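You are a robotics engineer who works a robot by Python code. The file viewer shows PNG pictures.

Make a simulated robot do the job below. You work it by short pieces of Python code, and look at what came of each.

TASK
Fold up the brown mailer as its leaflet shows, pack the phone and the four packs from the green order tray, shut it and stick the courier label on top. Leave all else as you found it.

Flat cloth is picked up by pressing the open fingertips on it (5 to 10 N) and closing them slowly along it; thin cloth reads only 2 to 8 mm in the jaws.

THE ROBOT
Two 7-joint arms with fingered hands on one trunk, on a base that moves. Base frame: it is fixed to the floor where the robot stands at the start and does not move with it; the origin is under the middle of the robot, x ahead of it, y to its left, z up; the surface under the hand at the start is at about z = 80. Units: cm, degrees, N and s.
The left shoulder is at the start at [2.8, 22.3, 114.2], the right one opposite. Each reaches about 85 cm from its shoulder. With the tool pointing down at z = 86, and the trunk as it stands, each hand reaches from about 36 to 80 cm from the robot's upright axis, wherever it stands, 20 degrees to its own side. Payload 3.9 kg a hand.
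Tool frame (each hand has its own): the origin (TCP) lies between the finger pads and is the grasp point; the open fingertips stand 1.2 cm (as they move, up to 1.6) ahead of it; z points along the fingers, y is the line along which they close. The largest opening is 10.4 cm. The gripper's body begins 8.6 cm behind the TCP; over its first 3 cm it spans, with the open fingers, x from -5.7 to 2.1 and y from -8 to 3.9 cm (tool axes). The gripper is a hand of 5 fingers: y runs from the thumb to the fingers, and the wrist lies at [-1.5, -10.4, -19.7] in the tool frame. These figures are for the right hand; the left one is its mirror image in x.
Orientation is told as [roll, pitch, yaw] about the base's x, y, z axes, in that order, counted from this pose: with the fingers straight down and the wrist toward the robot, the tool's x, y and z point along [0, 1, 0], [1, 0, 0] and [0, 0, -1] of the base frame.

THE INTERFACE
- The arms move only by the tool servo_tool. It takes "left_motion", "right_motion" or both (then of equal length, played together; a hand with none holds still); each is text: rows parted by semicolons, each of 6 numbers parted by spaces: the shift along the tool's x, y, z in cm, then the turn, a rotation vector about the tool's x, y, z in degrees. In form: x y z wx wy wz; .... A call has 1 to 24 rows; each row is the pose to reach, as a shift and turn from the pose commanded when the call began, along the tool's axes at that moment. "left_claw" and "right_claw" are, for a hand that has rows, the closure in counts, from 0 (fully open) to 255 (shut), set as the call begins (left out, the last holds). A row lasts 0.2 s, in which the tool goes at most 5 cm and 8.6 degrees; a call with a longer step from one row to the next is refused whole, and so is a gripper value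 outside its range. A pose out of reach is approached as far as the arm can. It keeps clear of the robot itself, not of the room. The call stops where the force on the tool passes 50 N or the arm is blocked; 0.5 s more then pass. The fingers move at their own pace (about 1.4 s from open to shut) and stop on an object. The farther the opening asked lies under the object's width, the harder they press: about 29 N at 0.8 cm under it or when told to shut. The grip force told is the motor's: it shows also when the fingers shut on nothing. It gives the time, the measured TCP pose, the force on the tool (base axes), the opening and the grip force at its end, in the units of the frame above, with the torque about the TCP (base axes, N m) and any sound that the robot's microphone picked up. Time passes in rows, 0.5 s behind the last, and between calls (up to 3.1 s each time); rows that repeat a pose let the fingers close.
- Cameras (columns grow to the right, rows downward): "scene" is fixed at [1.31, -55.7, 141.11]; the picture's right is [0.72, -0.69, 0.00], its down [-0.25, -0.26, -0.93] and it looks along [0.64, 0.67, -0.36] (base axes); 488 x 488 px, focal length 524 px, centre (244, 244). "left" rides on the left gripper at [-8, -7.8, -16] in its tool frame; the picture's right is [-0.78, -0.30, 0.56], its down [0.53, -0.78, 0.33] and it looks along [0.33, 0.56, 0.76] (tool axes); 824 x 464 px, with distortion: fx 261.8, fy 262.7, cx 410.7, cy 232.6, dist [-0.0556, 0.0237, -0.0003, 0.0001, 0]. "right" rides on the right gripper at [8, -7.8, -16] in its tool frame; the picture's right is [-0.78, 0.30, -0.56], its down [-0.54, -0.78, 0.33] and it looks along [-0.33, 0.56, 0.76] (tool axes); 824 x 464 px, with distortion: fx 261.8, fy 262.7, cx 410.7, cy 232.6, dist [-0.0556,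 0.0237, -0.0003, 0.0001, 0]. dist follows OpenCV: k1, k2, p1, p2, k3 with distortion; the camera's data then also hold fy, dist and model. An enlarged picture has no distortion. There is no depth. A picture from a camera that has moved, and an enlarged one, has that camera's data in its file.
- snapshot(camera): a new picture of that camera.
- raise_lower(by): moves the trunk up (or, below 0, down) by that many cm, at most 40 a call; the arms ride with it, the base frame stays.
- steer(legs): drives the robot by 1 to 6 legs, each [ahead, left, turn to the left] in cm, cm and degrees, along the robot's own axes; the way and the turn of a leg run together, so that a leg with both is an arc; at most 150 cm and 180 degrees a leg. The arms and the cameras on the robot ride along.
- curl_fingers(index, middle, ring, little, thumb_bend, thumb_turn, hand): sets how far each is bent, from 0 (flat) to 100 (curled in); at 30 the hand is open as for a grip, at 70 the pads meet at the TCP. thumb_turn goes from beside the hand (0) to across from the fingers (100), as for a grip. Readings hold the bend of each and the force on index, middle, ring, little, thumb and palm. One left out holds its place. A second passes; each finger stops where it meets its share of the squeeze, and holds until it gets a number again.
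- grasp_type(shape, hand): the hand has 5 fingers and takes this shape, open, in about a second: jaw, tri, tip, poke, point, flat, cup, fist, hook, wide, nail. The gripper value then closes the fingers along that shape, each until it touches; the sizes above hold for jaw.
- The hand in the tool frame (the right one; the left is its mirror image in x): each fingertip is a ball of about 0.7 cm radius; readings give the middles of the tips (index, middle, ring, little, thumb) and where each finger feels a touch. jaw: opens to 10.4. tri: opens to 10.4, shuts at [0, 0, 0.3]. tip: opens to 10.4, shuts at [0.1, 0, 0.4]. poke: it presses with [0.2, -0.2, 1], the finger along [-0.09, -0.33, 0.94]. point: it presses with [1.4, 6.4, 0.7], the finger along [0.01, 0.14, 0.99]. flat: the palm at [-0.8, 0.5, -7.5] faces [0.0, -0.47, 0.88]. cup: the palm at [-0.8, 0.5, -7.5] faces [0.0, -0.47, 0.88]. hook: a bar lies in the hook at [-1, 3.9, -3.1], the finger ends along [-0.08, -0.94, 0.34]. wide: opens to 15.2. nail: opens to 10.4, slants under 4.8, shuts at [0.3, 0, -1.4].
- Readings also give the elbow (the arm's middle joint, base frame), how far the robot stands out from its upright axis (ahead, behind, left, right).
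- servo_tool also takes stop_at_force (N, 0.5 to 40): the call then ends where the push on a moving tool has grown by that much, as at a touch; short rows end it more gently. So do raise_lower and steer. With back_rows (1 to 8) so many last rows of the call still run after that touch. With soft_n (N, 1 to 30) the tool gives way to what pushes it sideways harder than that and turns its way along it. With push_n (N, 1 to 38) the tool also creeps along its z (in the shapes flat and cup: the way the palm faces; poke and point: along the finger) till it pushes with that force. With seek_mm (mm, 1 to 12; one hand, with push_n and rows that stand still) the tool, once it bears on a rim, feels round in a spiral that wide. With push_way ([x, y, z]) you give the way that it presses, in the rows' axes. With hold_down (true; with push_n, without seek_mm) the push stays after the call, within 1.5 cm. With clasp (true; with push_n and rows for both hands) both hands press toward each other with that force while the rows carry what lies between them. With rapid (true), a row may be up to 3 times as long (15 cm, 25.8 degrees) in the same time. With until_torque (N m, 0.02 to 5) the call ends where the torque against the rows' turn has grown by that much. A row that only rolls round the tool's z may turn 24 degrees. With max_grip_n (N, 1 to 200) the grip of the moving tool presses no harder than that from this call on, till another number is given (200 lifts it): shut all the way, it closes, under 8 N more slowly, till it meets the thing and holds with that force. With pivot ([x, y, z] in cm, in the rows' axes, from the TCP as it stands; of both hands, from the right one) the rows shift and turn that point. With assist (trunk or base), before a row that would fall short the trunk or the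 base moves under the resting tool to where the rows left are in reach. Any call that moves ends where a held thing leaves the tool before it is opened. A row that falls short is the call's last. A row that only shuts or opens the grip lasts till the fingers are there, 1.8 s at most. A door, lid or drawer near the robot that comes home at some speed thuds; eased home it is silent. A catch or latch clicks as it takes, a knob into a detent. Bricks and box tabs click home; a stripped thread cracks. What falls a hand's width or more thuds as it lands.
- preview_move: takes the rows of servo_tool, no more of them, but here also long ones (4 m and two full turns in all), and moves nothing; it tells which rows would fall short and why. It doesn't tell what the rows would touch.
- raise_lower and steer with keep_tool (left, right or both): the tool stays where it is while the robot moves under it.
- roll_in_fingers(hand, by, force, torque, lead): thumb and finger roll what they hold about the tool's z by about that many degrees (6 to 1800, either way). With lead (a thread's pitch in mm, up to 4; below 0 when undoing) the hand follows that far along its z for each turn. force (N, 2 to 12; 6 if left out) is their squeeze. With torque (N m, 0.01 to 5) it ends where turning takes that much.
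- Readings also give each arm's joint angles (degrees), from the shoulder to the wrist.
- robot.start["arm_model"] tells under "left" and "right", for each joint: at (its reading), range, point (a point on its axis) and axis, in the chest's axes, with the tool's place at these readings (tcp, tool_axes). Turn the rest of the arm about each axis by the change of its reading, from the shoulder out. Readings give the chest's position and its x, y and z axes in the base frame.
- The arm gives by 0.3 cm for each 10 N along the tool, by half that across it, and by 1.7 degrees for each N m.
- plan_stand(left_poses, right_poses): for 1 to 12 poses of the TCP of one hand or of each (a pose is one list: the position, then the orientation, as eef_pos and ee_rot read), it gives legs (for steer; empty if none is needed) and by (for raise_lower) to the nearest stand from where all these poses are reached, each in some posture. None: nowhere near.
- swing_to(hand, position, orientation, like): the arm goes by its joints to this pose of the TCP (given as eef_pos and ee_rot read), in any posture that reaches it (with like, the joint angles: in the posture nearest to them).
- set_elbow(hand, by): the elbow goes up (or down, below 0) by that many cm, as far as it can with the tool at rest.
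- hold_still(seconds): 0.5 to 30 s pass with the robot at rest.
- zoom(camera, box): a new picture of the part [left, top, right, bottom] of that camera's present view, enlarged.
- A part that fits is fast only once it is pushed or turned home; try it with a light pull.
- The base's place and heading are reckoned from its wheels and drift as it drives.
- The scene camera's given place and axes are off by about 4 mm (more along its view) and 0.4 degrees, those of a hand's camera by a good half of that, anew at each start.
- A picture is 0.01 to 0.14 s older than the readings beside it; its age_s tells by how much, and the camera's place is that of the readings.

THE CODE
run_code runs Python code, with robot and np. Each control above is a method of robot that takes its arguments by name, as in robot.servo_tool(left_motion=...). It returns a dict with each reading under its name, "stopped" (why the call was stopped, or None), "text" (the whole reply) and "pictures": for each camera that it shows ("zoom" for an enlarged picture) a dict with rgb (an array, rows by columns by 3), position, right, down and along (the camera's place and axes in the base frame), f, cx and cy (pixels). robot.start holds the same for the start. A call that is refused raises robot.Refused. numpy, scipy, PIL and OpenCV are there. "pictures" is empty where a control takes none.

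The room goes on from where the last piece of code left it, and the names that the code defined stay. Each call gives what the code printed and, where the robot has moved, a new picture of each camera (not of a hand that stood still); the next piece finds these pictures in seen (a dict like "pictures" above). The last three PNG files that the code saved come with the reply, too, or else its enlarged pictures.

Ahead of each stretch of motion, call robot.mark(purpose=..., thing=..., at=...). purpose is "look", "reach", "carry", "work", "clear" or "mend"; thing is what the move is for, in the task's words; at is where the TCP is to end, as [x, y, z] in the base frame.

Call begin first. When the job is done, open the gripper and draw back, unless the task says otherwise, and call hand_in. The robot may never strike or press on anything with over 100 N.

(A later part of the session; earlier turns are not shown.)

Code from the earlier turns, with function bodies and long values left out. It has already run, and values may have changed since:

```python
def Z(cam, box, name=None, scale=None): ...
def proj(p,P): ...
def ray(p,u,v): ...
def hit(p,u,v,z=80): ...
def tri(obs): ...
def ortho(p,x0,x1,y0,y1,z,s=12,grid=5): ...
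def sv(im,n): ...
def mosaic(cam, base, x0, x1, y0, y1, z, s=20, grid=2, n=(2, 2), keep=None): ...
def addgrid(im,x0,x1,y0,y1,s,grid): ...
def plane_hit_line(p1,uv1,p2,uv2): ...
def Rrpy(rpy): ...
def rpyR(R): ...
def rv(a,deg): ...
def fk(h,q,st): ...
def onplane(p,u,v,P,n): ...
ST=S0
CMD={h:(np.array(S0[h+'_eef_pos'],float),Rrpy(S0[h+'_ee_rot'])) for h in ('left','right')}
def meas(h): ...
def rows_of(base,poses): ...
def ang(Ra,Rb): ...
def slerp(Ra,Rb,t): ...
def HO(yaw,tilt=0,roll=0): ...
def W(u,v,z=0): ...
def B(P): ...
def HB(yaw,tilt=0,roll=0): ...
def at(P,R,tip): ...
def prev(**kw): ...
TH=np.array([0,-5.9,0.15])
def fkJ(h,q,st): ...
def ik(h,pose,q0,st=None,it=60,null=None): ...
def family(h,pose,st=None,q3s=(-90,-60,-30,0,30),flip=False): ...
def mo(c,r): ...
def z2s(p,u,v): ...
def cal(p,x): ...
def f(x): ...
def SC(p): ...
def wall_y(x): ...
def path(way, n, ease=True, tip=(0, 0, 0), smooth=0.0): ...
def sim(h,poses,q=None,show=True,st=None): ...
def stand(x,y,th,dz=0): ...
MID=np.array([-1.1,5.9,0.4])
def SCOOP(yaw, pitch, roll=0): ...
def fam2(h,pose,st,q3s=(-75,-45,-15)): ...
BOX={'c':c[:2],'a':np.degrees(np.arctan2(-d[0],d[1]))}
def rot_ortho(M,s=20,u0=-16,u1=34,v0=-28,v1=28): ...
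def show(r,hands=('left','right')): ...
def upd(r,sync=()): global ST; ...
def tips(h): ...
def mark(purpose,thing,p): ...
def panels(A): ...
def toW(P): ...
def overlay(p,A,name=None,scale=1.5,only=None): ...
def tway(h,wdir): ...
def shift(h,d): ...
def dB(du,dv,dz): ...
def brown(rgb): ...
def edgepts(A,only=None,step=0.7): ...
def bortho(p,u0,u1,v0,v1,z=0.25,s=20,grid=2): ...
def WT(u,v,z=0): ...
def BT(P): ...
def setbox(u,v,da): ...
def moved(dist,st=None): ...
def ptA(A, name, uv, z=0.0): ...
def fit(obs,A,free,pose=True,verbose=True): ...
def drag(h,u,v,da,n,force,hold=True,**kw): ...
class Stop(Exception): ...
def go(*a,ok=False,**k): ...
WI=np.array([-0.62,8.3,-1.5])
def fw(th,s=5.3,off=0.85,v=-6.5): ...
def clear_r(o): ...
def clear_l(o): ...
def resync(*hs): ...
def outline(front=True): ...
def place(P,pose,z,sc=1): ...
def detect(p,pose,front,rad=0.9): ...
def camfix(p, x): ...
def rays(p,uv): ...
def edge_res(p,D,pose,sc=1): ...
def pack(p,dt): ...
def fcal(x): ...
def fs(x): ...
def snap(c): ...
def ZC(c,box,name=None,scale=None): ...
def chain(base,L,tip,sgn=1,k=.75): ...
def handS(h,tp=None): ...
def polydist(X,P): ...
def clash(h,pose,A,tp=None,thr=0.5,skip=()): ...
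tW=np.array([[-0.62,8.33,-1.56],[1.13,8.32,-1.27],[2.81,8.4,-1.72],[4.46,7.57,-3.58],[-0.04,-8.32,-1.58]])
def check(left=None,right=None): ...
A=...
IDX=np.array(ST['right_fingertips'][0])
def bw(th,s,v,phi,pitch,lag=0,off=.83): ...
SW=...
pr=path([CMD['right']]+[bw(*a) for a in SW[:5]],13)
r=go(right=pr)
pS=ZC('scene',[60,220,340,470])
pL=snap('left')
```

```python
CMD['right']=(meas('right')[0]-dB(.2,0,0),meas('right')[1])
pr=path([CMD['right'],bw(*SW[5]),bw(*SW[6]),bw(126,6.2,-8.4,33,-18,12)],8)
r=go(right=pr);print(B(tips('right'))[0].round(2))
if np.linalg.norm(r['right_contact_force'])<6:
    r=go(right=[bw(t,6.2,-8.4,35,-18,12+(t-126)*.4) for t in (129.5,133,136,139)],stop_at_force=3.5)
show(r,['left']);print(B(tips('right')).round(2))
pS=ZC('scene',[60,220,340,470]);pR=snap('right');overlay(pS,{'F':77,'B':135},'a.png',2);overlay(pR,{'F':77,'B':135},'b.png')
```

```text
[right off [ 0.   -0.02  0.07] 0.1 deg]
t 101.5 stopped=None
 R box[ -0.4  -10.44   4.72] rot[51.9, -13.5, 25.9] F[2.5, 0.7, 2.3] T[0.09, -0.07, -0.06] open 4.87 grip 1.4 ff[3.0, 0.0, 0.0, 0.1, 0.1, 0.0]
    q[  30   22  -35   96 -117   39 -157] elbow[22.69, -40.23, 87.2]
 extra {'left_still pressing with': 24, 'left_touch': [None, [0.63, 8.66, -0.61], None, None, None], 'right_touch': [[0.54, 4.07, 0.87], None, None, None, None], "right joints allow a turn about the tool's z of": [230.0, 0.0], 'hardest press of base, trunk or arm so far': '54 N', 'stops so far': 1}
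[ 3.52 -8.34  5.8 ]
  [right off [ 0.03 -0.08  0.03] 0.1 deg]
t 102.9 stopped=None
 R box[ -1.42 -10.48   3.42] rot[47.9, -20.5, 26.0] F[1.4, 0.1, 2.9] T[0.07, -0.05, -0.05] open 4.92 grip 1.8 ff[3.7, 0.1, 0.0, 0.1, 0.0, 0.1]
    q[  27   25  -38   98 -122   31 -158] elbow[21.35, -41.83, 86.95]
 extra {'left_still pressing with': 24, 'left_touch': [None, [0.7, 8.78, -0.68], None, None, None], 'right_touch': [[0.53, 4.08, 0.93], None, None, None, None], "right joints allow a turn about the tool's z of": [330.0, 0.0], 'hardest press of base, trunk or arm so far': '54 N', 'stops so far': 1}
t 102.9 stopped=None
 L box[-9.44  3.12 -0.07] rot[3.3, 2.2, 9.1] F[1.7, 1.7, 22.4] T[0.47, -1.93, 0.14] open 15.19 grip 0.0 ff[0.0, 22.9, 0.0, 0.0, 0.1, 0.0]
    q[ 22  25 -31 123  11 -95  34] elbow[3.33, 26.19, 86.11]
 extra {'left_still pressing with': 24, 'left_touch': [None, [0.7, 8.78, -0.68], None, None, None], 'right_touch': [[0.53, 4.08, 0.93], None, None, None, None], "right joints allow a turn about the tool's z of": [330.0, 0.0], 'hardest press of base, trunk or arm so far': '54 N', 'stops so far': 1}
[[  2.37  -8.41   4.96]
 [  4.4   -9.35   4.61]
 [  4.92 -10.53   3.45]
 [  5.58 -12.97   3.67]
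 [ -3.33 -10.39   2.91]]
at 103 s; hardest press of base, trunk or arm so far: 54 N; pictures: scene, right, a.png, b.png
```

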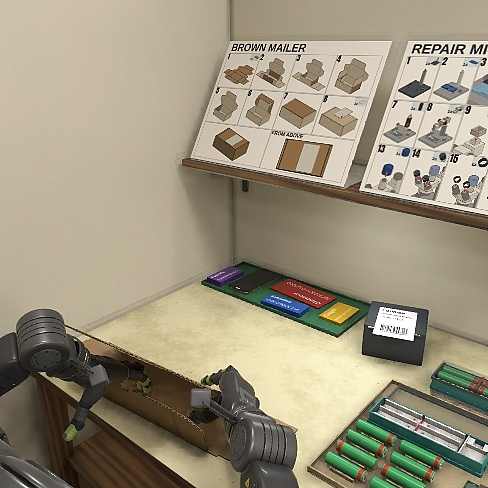

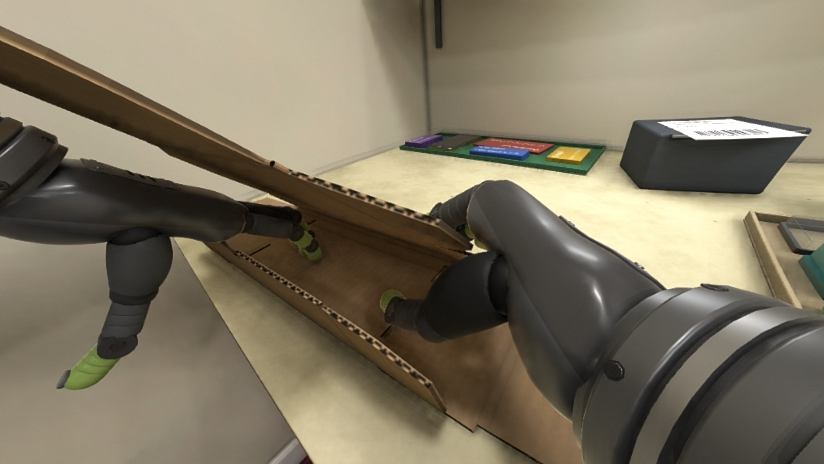

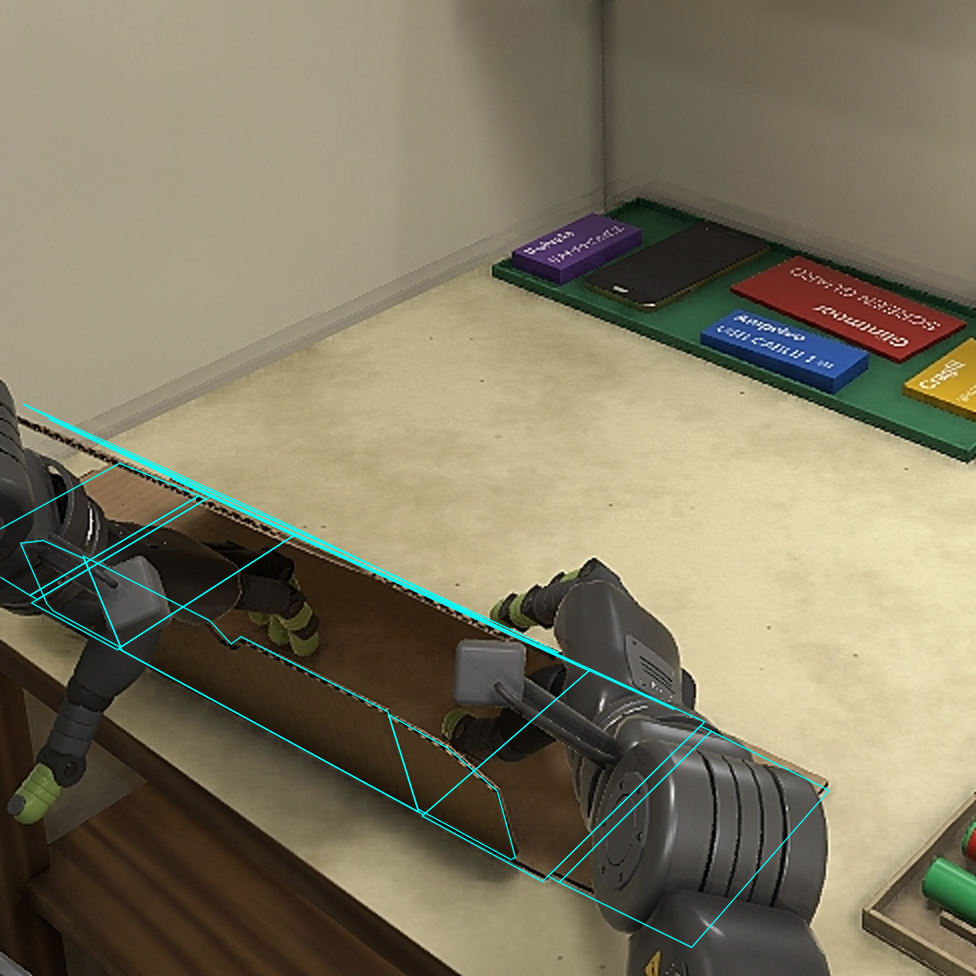

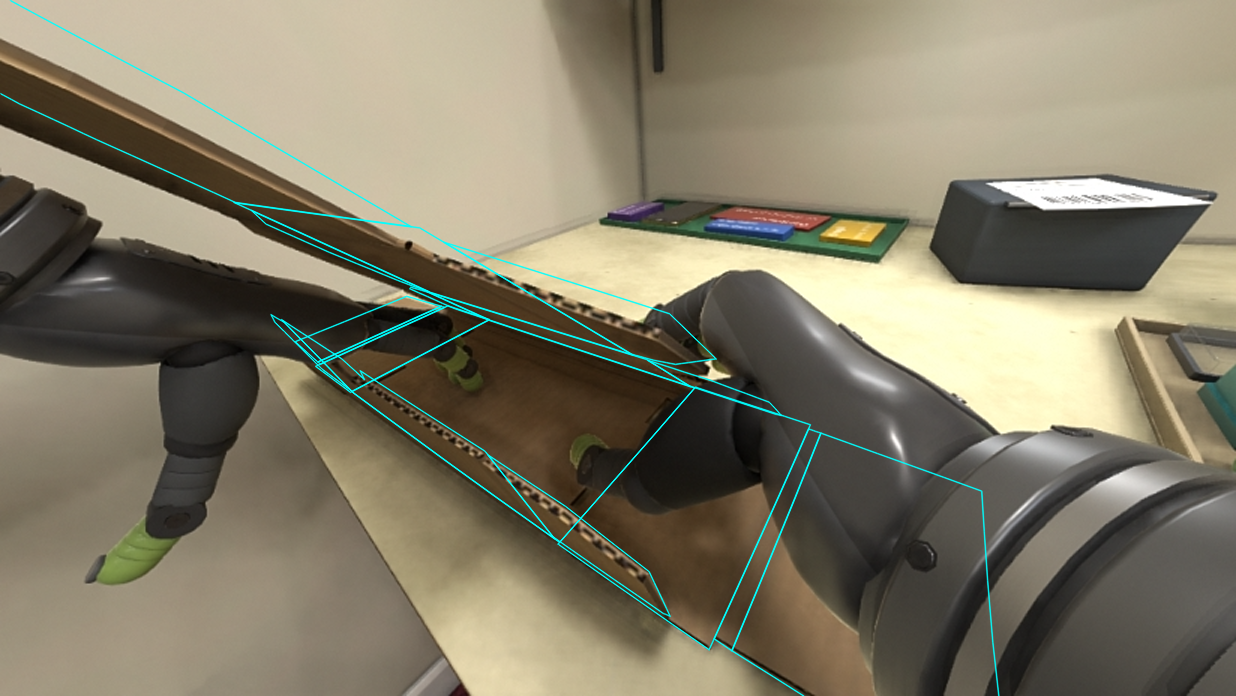

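```python
tWR=tW*[-1,1,1];A={'F':78,'B':78}
rel=[bw(118,6.2,-8.6,31,-18,11),bw(98,6.2,-9,28,-17,9),bw(78,6.0,-10,28,-15,0),at(W(9.0,-13,4.8),HB(22,0,52),IDX),at(W(8.6,-14.6,4.2),HB(20,0,50),IDX)]
print(rpyR(rel[2][1]).round(),rpyR(rel[3][1]).round())
for ps in rel[2:]: print('rel',B(ps[0]).round(1),clash('right',ps,A,None,.5))
print('opened',clash('right',rel[-1],A,tWR,.8))
WI_R=tWR[0]
E=[at(W(7.2,-14.3,4.0),HB(16,0,50),WI_R),at(W(7.3,-14.3,3.9),HB(0,0,50),WI_R)]
for ps in E: print('eng',B(ps[0]+tWR@ps[1].T)[[0,4]].round(1).tolist(),clash('right',ps,A,tWR,.6))
tH=np.array([[.6,4.0,.55],[-1.1,3.8,.4],[-2.7,3.7,0],[-4.3,3.6,-1.3],[0,-4.2,.35]])
for v,b,th in((-14,42,90),(-11.3,90,78),(-7.7,135,66)):
    ps=at(W(4,v,3.9),HB(0,0,50),tH[0]);print(v,B(ps[0]).round(1),clash('right',ps,{'F':th,'B':th,'eFR':b,'eBR':b},tH,.4))
o=check(right=path([CMD['right']]+rel+E+[ps],24))
```

```text
[66. 19. 24.] [52.  0. 32.]
rel [  4.6 -11.9   7.1] B/index 0.1 eBR/indexM 0.3 eBR/index 0.2 dR/indexM 0.4 dR/index 0.4
rel [  5.3 -15.5   4.8] 
rel [  4.8 -17.    4.3] eBR/indexM 0.4 eBR/index 0.4
opened 
eng [[7.2, -14.3, 4.0], [-8.7, -19.3, 3.6]] eBR/indexM -0.6 eBR/index -0.8 eBR/middleM -0.1 eBR/middle -0.4 eBR/ring 0.3
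eng [[7.3, -14.3, 3.9], [-9.3, -14.7, 3.5]] eFR/thumbM -0.3 eFR/thumb 0.2 eBR/indexM -0.3 eBR/index -0.8 eBR/middleM -0.6 eBR/middle -0.6 eBR/ring -0.2 rR/little 0.5 IR/little 0.4 table/little 0.6
-14 [  0.  -14.8   3.8] eFR/thumb 0.1 eBR/index -0.3 eBR/middle 0.3 rR/little 0.4 IR/little 0.4
-11.3 [ -0.  -12.1   3.8] eBR/index -0.0 SR/little 0.4
-7.7 [ 0.  -8.5  3.8] eFR/thumb -0.1 eBR/index -0.2 SR/little 0.4
  check right err 0.01 clear 10.1 q [  30   17  -37  100 -148   51 -119] elbow [ 22. -37.  86.]
at 103 s; hardest press of base, trunk or arm so far: 54 N; pictures: scene
```

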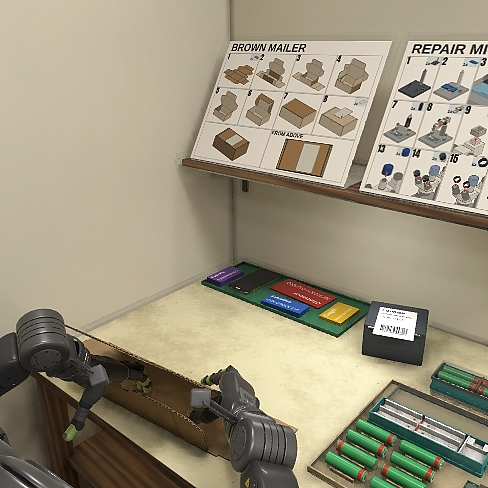

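```python
import inspect
print(BOX)
print([np.round(B(p[0]),2) for p in rel])
print([np.round(B(p[0]),2) for p in E])
print(A if 'A' in globals() else None)
p=snap('scene'); sv(p['rgb'],'s.png') if False else None
```

```text
{'c': array([45.86481707, 11.94350473]), 'a': np.float64(10.335262499090362)}
[array([  0.32, -10.65,   5.43]), array([  2.44, -11.02,   6.93]), array([  4.64, -11.89,   7.06]), array([  5.27, -15.5 ,   4.84]), array([  4.79, -16.96,   4.28])]
[array([ -1.03, -15.83,   2.52]), array([ -1.03, -13.5 ,   2.42])]
{'F': 78, 'B': 78}
at 103 s; hardest press of base, trunk or arm so far: 54 N; pictures: none, as the robot has not moved
```

```python
A={'F':78,'B':135}
ps=snap('scene'); pl=snap('left'); pr=snap('right')
overlay(ps,A,'s.png',scale=2); overlay(pl,A,'l.png',scale=1.3); overlay(pr,A,'r.png',scale=1.3)
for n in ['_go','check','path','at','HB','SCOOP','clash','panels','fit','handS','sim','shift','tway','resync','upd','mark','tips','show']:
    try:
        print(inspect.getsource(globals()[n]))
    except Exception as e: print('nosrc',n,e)
```

```text
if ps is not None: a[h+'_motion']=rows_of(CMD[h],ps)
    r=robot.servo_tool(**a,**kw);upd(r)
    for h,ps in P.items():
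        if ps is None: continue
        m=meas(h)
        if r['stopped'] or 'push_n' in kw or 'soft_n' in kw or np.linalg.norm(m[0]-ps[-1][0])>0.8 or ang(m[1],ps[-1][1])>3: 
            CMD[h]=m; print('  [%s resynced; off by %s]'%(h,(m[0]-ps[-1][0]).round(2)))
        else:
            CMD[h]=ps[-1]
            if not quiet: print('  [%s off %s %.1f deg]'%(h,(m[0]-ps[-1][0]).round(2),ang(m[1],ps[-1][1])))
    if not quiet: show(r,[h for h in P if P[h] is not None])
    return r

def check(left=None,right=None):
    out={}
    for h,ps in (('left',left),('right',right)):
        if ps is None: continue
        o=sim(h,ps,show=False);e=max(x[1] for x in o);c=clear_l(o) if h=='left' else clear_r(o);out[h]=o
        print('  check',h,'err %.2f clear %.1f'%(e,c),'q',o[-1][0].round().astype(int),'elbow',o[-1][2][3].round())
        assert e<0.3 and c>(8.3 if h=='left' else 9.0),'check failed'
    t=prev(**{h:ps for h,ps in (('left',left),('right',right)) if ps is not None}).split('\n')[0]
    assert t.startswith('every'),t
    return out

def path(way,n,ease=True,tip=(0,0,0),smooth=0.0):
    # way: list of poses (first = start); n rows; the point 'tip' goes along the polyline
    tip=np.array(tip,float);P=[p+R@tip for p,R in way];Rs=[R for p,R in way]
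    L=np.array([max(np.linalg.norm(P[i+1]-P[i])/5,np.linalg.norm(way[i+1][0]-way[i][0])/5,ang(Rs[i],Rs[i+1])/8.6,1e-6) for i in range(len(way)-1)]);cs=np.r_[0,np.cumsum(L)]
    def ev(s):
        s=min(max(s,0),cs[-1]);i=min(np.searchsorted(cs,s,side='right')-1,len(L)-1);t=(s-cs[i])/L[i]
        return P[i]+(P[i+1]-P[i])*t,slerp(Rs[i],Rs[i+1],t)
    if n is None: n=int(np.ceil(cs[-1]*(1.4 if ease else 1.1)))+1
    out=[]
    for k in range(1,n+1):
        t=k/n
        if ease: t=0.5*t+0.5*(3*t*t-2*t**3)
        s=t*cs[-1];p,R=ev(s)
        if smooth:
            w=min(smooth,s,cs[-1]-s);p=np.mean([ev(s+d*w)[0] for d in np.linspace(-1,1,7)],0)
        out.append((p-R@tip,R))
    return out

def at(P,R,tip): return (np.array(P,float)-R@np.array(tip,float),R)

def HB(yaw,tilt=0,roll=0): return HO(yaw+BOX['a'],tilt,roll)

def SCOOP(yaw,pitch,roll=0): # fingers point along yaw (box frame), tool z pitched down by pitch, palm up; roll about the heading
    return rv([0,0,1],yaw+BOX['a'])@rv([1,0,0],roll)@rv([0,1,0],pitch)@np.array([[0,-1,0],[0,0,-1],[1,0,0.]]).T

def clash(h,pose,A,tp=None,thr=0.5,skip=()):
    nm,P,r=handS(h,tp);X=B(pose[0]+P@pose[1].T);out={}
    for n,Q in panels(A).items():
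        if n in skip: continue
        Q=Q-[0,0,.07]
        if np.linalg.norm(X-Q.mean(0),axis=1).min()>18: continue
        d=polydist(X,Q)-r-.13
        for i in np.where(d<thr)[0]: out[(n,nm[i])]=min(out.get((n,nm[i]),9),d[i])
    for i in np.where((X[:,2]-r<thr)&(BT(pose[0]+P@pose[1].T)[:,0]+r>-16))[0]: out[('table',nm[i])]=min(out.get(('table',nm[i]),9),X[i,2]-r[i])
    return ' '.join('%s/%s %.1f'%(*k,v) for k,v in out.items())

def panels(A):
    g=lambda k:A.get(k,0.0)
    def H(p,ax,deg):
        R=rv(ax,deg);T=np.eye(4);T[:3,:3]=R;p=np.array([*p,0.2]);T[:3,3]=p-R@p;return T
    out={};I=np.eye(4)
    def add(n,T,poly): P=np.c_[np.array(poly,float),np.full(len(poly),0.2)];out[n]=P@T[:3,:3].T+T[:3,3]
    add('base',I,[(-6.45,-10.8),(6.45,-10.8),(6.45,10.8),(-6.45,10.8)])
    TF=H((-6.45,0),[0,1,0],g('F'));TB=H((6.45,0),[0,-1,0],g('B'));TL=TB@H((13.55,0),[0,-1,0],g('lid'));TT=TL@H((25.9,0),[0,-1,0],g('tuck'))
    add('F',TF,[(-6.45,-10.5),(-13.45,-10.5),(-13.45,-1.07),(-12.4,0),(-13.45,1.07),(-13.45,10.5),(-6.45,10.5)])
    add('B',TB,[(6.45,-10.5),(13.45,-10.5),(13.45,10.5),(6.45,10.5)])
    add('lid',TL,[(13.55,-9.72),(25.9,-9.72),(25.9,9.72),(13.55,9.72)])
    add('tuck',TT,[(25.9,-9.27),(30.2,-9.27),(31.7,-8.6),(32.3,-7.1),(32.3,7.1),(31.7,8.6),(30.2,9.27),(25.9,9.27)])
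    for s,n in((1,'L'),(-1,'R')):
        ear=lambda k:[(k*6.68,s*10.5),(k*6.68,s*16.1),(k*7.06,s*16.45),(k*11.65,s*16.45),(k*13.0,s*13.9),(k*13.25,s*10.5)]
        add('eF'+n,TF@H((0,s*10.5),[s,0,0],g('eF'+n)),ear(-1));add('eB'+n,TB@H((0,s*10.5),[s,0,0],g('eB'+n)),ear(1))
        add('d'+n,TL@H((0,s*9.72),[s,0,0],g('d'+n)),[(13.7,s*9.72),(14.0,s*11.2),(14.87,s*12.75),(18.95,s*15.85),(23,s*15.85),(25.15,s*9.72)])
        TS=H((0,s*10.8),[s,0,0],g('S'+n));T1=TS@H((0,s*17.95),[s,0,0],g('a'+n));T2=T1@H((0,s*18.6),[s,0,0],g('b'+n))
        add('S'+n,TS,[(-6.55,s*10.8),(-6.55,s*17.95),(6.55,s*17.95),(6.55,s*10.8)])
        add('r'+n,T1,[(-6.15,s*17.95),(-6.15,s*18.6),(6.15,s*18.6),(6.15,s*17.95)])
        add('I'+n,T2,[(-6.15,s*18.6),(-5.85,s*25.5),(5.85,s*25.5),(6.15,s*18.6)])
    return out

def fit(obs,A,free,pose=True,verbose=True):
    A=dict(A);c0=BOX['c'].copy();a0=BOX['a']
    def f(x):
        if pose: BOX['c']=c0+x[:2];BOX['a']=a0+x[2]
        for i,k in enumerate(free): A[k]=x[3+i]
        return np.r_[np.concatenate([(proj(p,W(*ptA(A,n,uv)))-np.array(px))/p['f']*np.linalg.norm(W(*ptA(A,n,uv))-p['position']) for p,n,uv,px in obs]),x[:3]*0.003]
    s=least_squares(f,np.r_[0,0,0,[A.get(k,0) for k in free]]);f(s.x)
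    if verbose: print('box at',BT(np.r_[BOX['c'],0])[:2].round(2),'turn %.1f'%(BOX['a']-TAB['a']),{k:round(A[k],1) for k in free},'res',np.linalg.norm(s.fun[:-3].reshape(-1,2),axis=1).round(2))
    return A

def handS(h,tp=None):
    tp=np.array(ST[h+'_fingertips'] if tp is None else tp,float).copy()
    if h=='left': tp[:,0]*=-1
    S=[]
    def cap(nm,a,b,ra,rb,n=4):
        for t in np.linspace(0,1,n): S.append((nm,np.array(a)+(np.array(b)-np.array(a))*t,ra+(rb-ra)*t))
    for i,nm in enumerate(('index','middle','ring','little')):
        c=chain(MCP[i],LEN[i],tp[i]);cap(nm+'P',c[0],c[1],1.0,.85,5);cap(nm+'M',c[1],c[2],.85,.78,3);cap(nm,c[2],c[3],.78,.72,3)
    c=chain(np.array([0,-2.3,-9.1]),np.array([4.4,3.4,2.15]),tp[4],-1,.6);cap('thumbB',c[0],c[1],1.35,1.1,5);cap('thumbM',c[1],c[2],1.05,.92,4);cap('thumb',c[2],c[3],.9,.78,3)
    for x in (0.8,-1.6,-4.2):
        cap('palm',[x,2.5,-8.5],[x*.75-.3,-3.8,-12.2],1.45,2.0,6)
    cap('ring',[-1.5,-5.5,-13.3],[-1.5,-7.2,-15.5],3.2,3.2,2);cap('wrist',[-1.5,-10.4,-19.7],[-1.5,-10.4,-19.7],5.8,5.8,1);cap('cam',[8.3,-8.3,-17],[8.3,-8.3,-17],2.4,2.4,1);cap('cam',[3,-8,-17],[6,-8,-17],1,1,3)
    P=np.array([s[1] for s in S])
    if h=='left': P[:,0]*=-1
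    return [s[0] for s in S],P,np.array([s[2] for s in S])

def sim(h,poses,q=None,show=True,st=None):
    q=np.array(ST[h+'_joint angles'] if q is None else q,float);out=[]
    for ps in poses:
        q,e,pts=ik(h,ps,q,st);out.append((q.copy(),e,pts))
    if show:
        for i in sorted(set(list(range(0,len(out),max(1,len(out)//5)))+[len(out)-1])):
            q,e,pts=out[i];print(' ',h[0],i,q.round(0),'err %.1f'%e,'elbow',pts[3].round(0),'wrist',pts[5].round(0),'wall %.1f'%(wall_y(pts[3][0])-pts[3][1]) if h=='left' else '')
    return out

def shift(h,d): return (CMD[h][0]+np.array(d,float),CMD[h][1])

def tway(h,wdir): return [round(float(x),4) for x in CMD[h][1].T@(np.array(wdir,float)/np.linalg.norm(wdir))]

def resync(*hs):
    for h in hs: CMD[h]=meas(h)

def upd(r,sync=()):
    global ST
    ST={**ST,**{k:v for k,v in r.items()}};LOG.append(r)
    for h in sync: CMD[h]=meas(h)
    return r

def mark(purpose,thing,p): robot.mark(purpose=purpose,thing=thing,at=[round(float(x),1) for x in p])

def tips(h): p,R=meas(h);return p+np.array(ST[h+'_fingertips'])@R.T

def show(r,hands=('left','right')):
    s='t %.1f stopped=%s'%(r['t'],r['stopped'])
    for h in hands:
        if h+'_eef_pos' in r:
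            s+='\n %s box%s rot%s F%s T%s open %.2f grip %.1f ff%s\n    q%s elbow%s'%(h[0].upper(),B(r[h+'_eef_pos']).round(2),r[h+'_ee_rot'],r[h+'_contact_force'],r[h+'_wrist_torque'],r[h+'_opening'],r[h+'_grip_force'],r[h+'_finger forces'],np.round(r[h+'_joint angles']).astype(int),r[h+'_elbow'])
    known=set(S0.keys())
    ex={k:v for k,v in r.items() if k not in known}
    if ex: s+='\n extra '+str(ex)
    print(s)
at 103 s; hardest press of base, trunk or arm so far: 54 N; pictures: s.png, l.png, r.png
```

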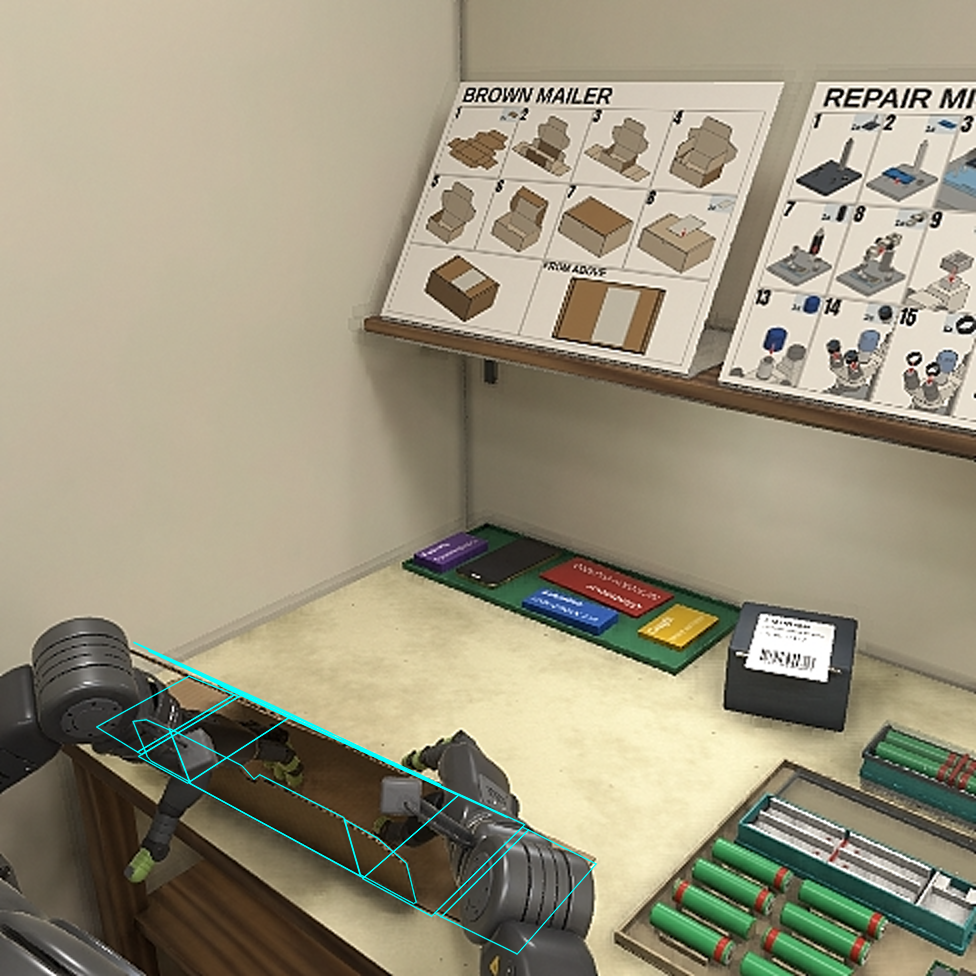

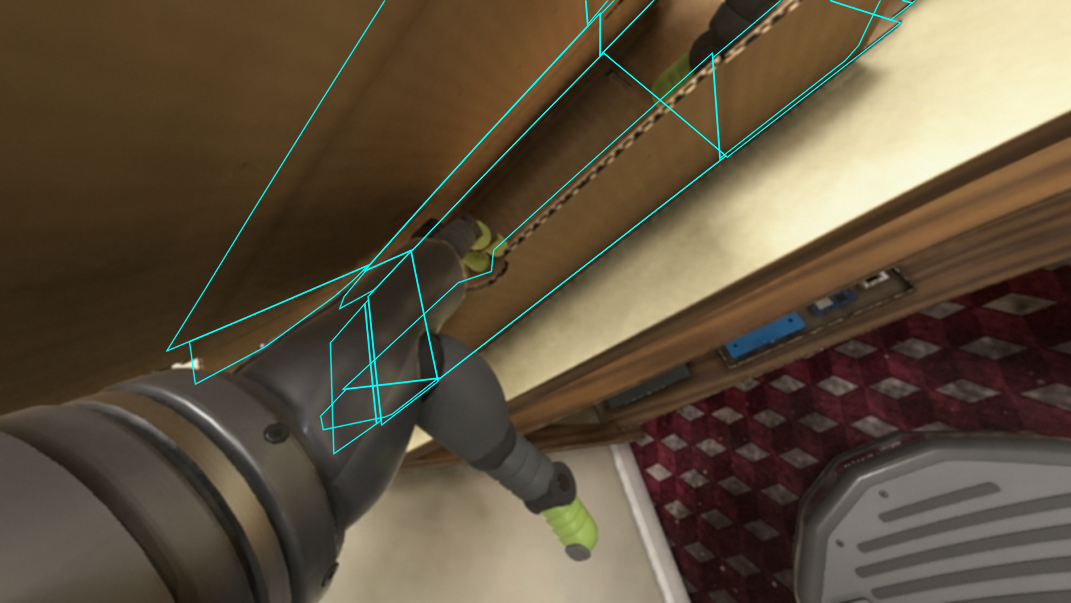

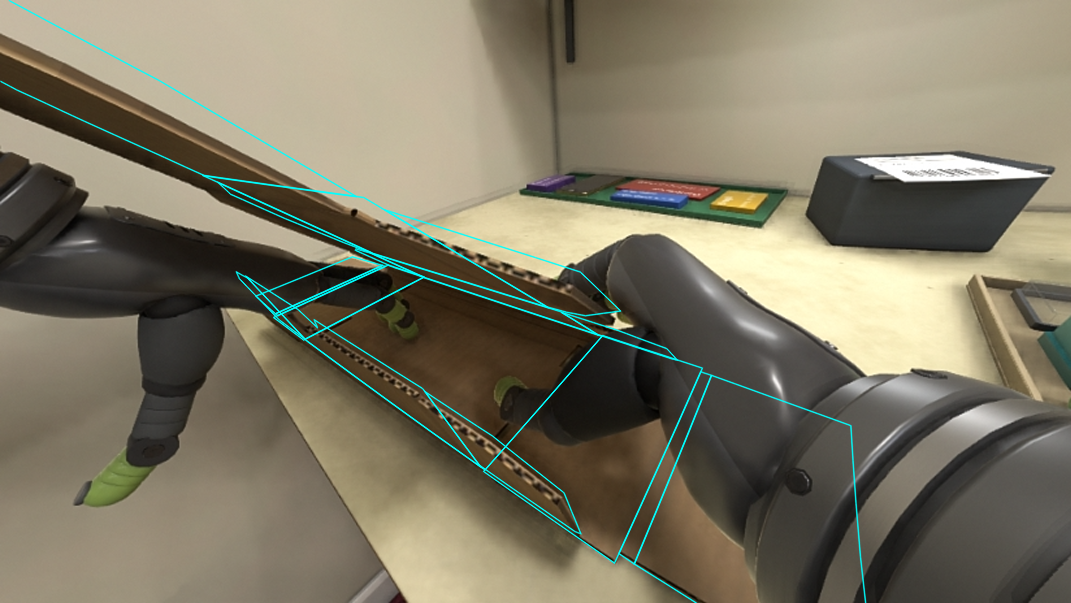

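```python
z=ZC('scene',[205,45,300,140],'z1.png'); z=ZC('scene',[280,45,385,150],'z2.png'); z=ZC('scene',[190,100,370,200],'z3.png')
print(z['rgb'].shape)
print('TH',TH,'MID',MID,'IDX',IDX,'WI',WI,'WI_R',WI_R);print(tW,tWR,tH)
```

```text
(488, 488, 3)
TH [ 0.   -5.9   0.15] MID [-1.1  5.9  0.4] IDX [0.53 4.39 0.75] WI [-0.62  8.3  -1.5 ] WI_R [ 0.62  8.33 -1.56]
[[-0.62  8.33 -1.56]
 [ 1.13  8.32 -1.27]
 [ 2.81  8.4  -1.72]
 [ 4.46  7.57 -3.58]
 [-0.04 -8.32 -1.58]] [[ 0.62  8.33 -1.56]
 [-1.13  8.32 -1.27]
 [-2.81  8.4  -1.72]
 [-4.46  7.57 -3.58]
 [ 0.04 -8.32 -1.58]] [[ 0.6   4.    0.55]
 [-1.1   3.8   0.4 ]
 [-2.7   3.7   0.  ]
 [-4.3   3.6  -1.3 ]
 [ 0.   -4.2   0.35]]
at 103 s; hardest press of base, trunk or arm so far: 54 N; pictures: z1.png, z2.png, z3.png
```

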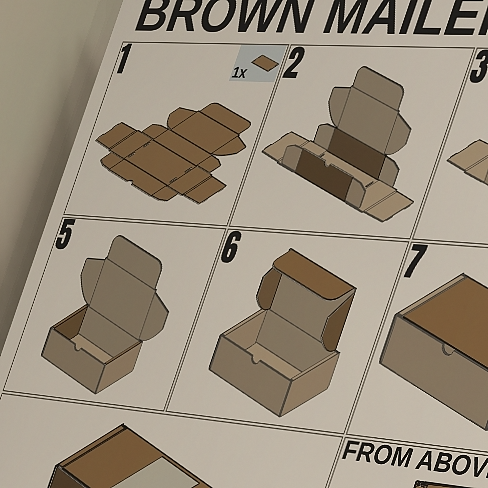

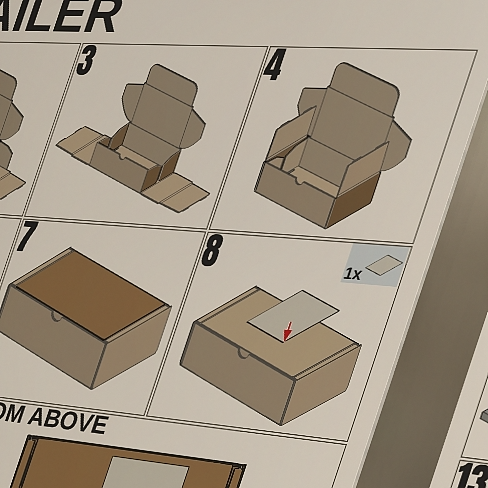

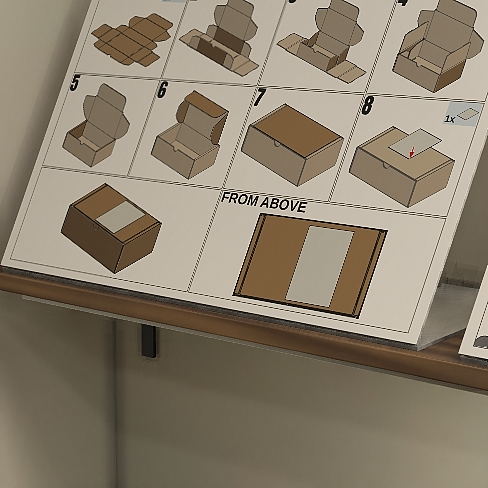

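```python
ps_=path([CMD['right']]+rel,16,smooth=0.4)
check(right=ps_)
mark('clear','brown mailer back wall',ps_[-1][0])
r=go(right=ps_)
A={'F':78,'B':78}
ps=snap('scene'); pl=snap('left'); pr=snap('right')
overlay(ps,A,'s.png',scale=2); overlay(pl,A,'l.png',scale=1.3); overlay(pr,A,'r.png',scale=1.3)
show(r)
```

```text
check right err 0.02 clear 12.7 q [  44   25  -36   77  -99   55 -165] elbow [ 28. -40.  92.]
  [right off [ 0.23  0.07 -0.55] 0.6 deg]
t 107.3 stopped=None
 R box[  5.03 -16.93   3.73] rot[49.6, 0.5, 30.4] F[0.4, -0.7, 0.1] T[0.02, -0.03, 0.02] open 4.50 grip 0.4 ff[0.2, 0.1, 0.0, 0.0, 0.1, 0.1]
    q[  44   26  -37   77  -99   54 -164] elbow[28.77, -40.65, 92.35]
 extra {'left_still pressing with': 24, 'left_touch': [None, [0.71, 8.72, -0.67], None, None, None], "right joints allow a turn about the tool's z of": [120.0, 0.0], 'hardest press of base, trunk or arm so far': '54 N', 'stops so far': 1}
t 107.3 stopped=None
 L box[-9.45  3.1  -0.1 ] rot[3.4, 2.3, 9.1] F[0.7, 1.6, 23.3] T[0.46, -1.96, 0.1] open 15.19 grip 0.0 ff[0.1, 23.2, 0.0, 0.0, 0.0, 0.0]
    q[ 22  25 -31 123  11 -95  34] elbow[3.49, 26.5, 86.09]
 R box[  5.03 -16.93   3.73] rot[49.6, 0.5, 30.4] F[0.4, -0.7, 0.1] T[0.02, -0.03, 0.02] open 4.50 grip 0.4 ff[0.2, 0.1, 0.0, 0.0, 0.1, 0.1]
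    q[  44   26  -37   77  -99   54 -164] elbow[28.77, -40.65, 92.35]
 extra {'left_still pressing with': 24, 'left_touch': [None, [0.71, 8.72, -0.67], None, None, None], "right joints allow a turn about the tool's z of": [120.0, 0.0], 'hardest press of base, trunk or arm so far': '54 N', 'stops so far': 1}
at 107 s; hardest press of base, trunk or arm so far: 54 N; pictures: scene, right, s.png, l.png, r.png
```

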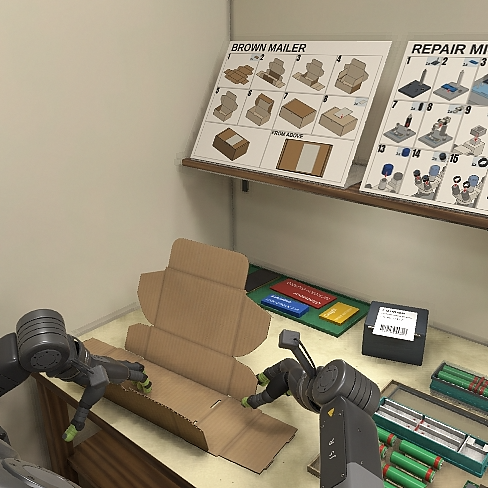

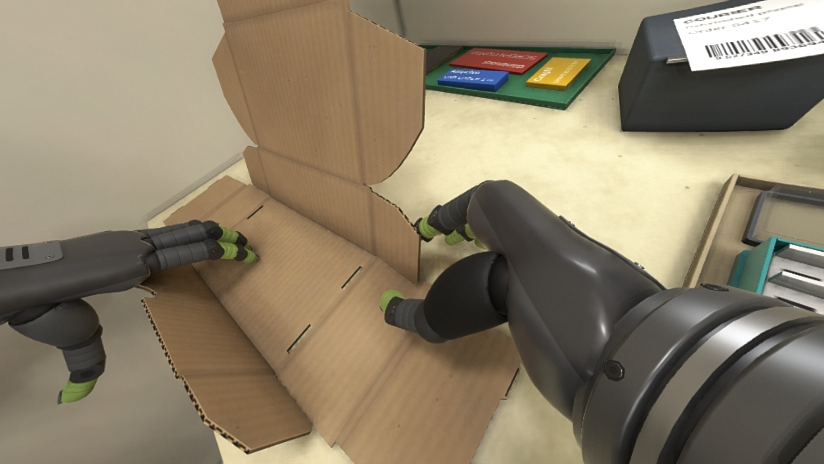

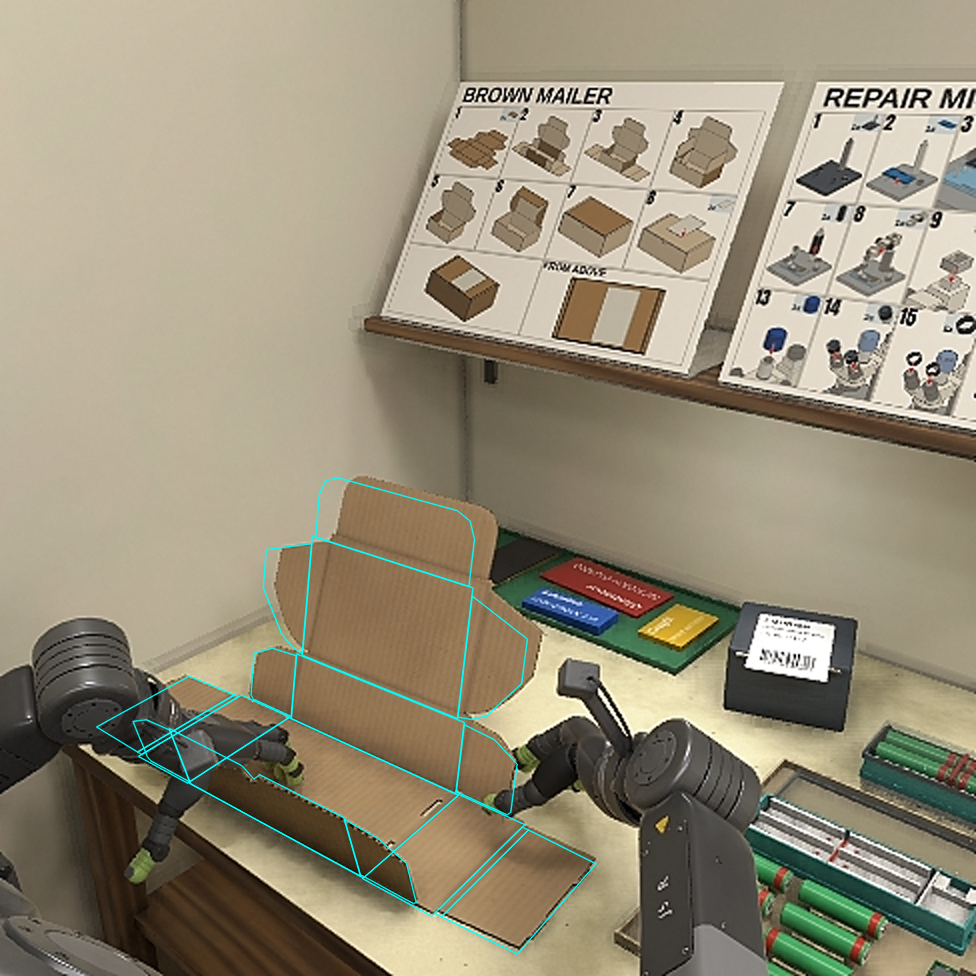

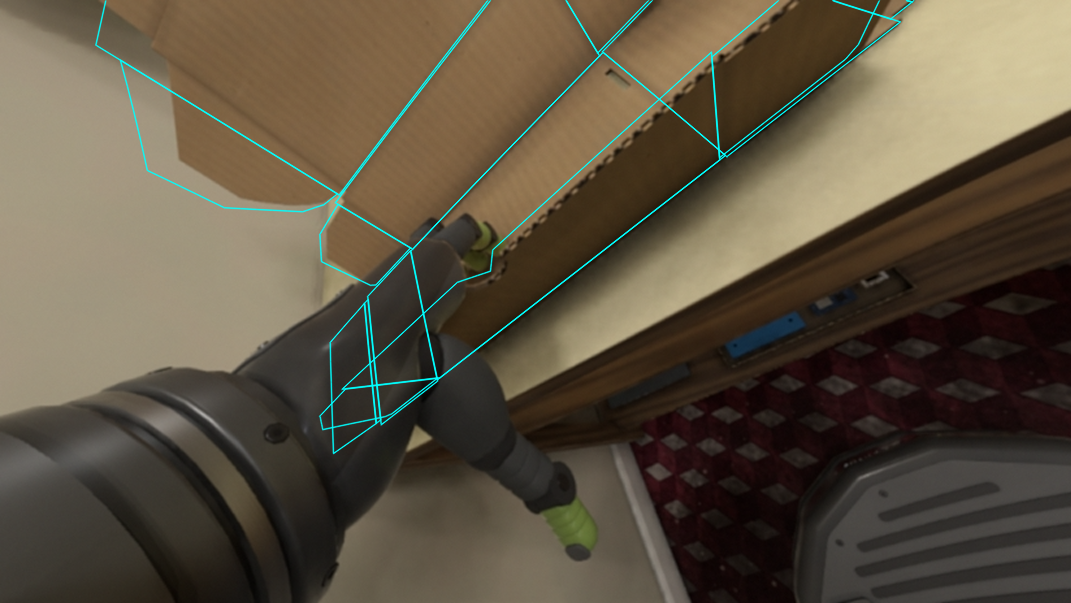

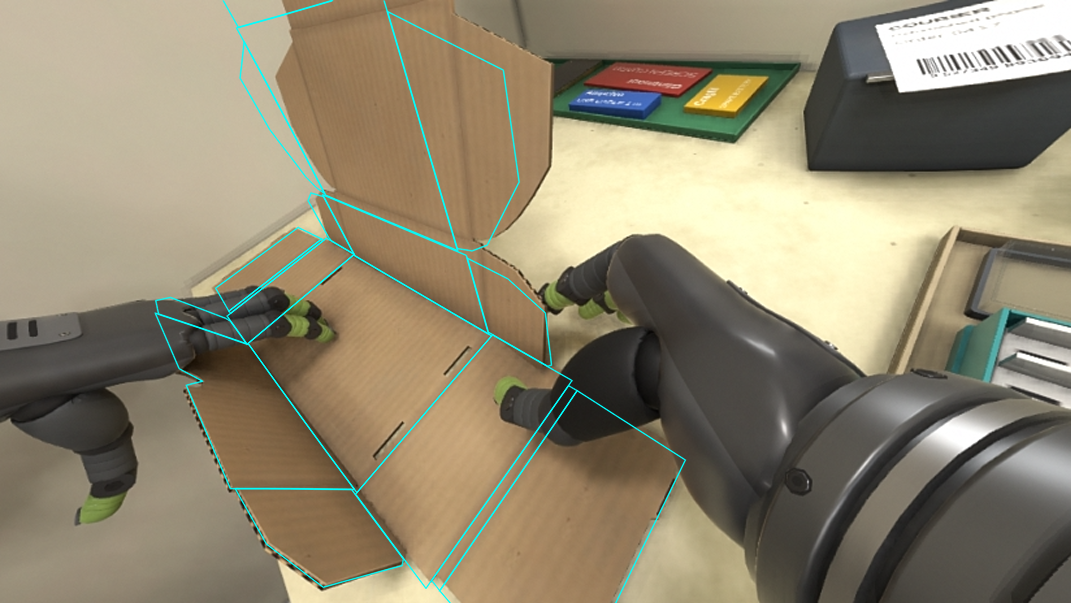

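```python
resync('right')
A={'F':78,'B':75,'lid':-4}
z1=ZC('right',[330,130,490,290],'z1.png'); overlay(z1,A,'z1.png',scale=1.6)
z2=ZC('right',[170,290,344,464],'z2.png'); overlay(z2,A,'z2.png',scale=1.6)
z3=ZC('scene',[120,230,290,400],'z3.png'); overlay(z3,A,'z3.png',scale=1.8)
print(z1['rgb'].shape,z3['rgb'].shape)
print(B(tips('right')).round(2))
```

```text
(460, 824, 3) (488, 488, 3)
[[  8.56 -14.6    3.75]
 [ 10.77 -15.33   2.7 ]
 [ 10.96 -16.57   1.52]
 [ 11.88 -18.93   1.66]
 [  3.06 -17.02   3.92]]
at 107 s; hardest press of base, trunk or arm so far: 54 N; pictures: z1.png, z2.png, z3.png
```

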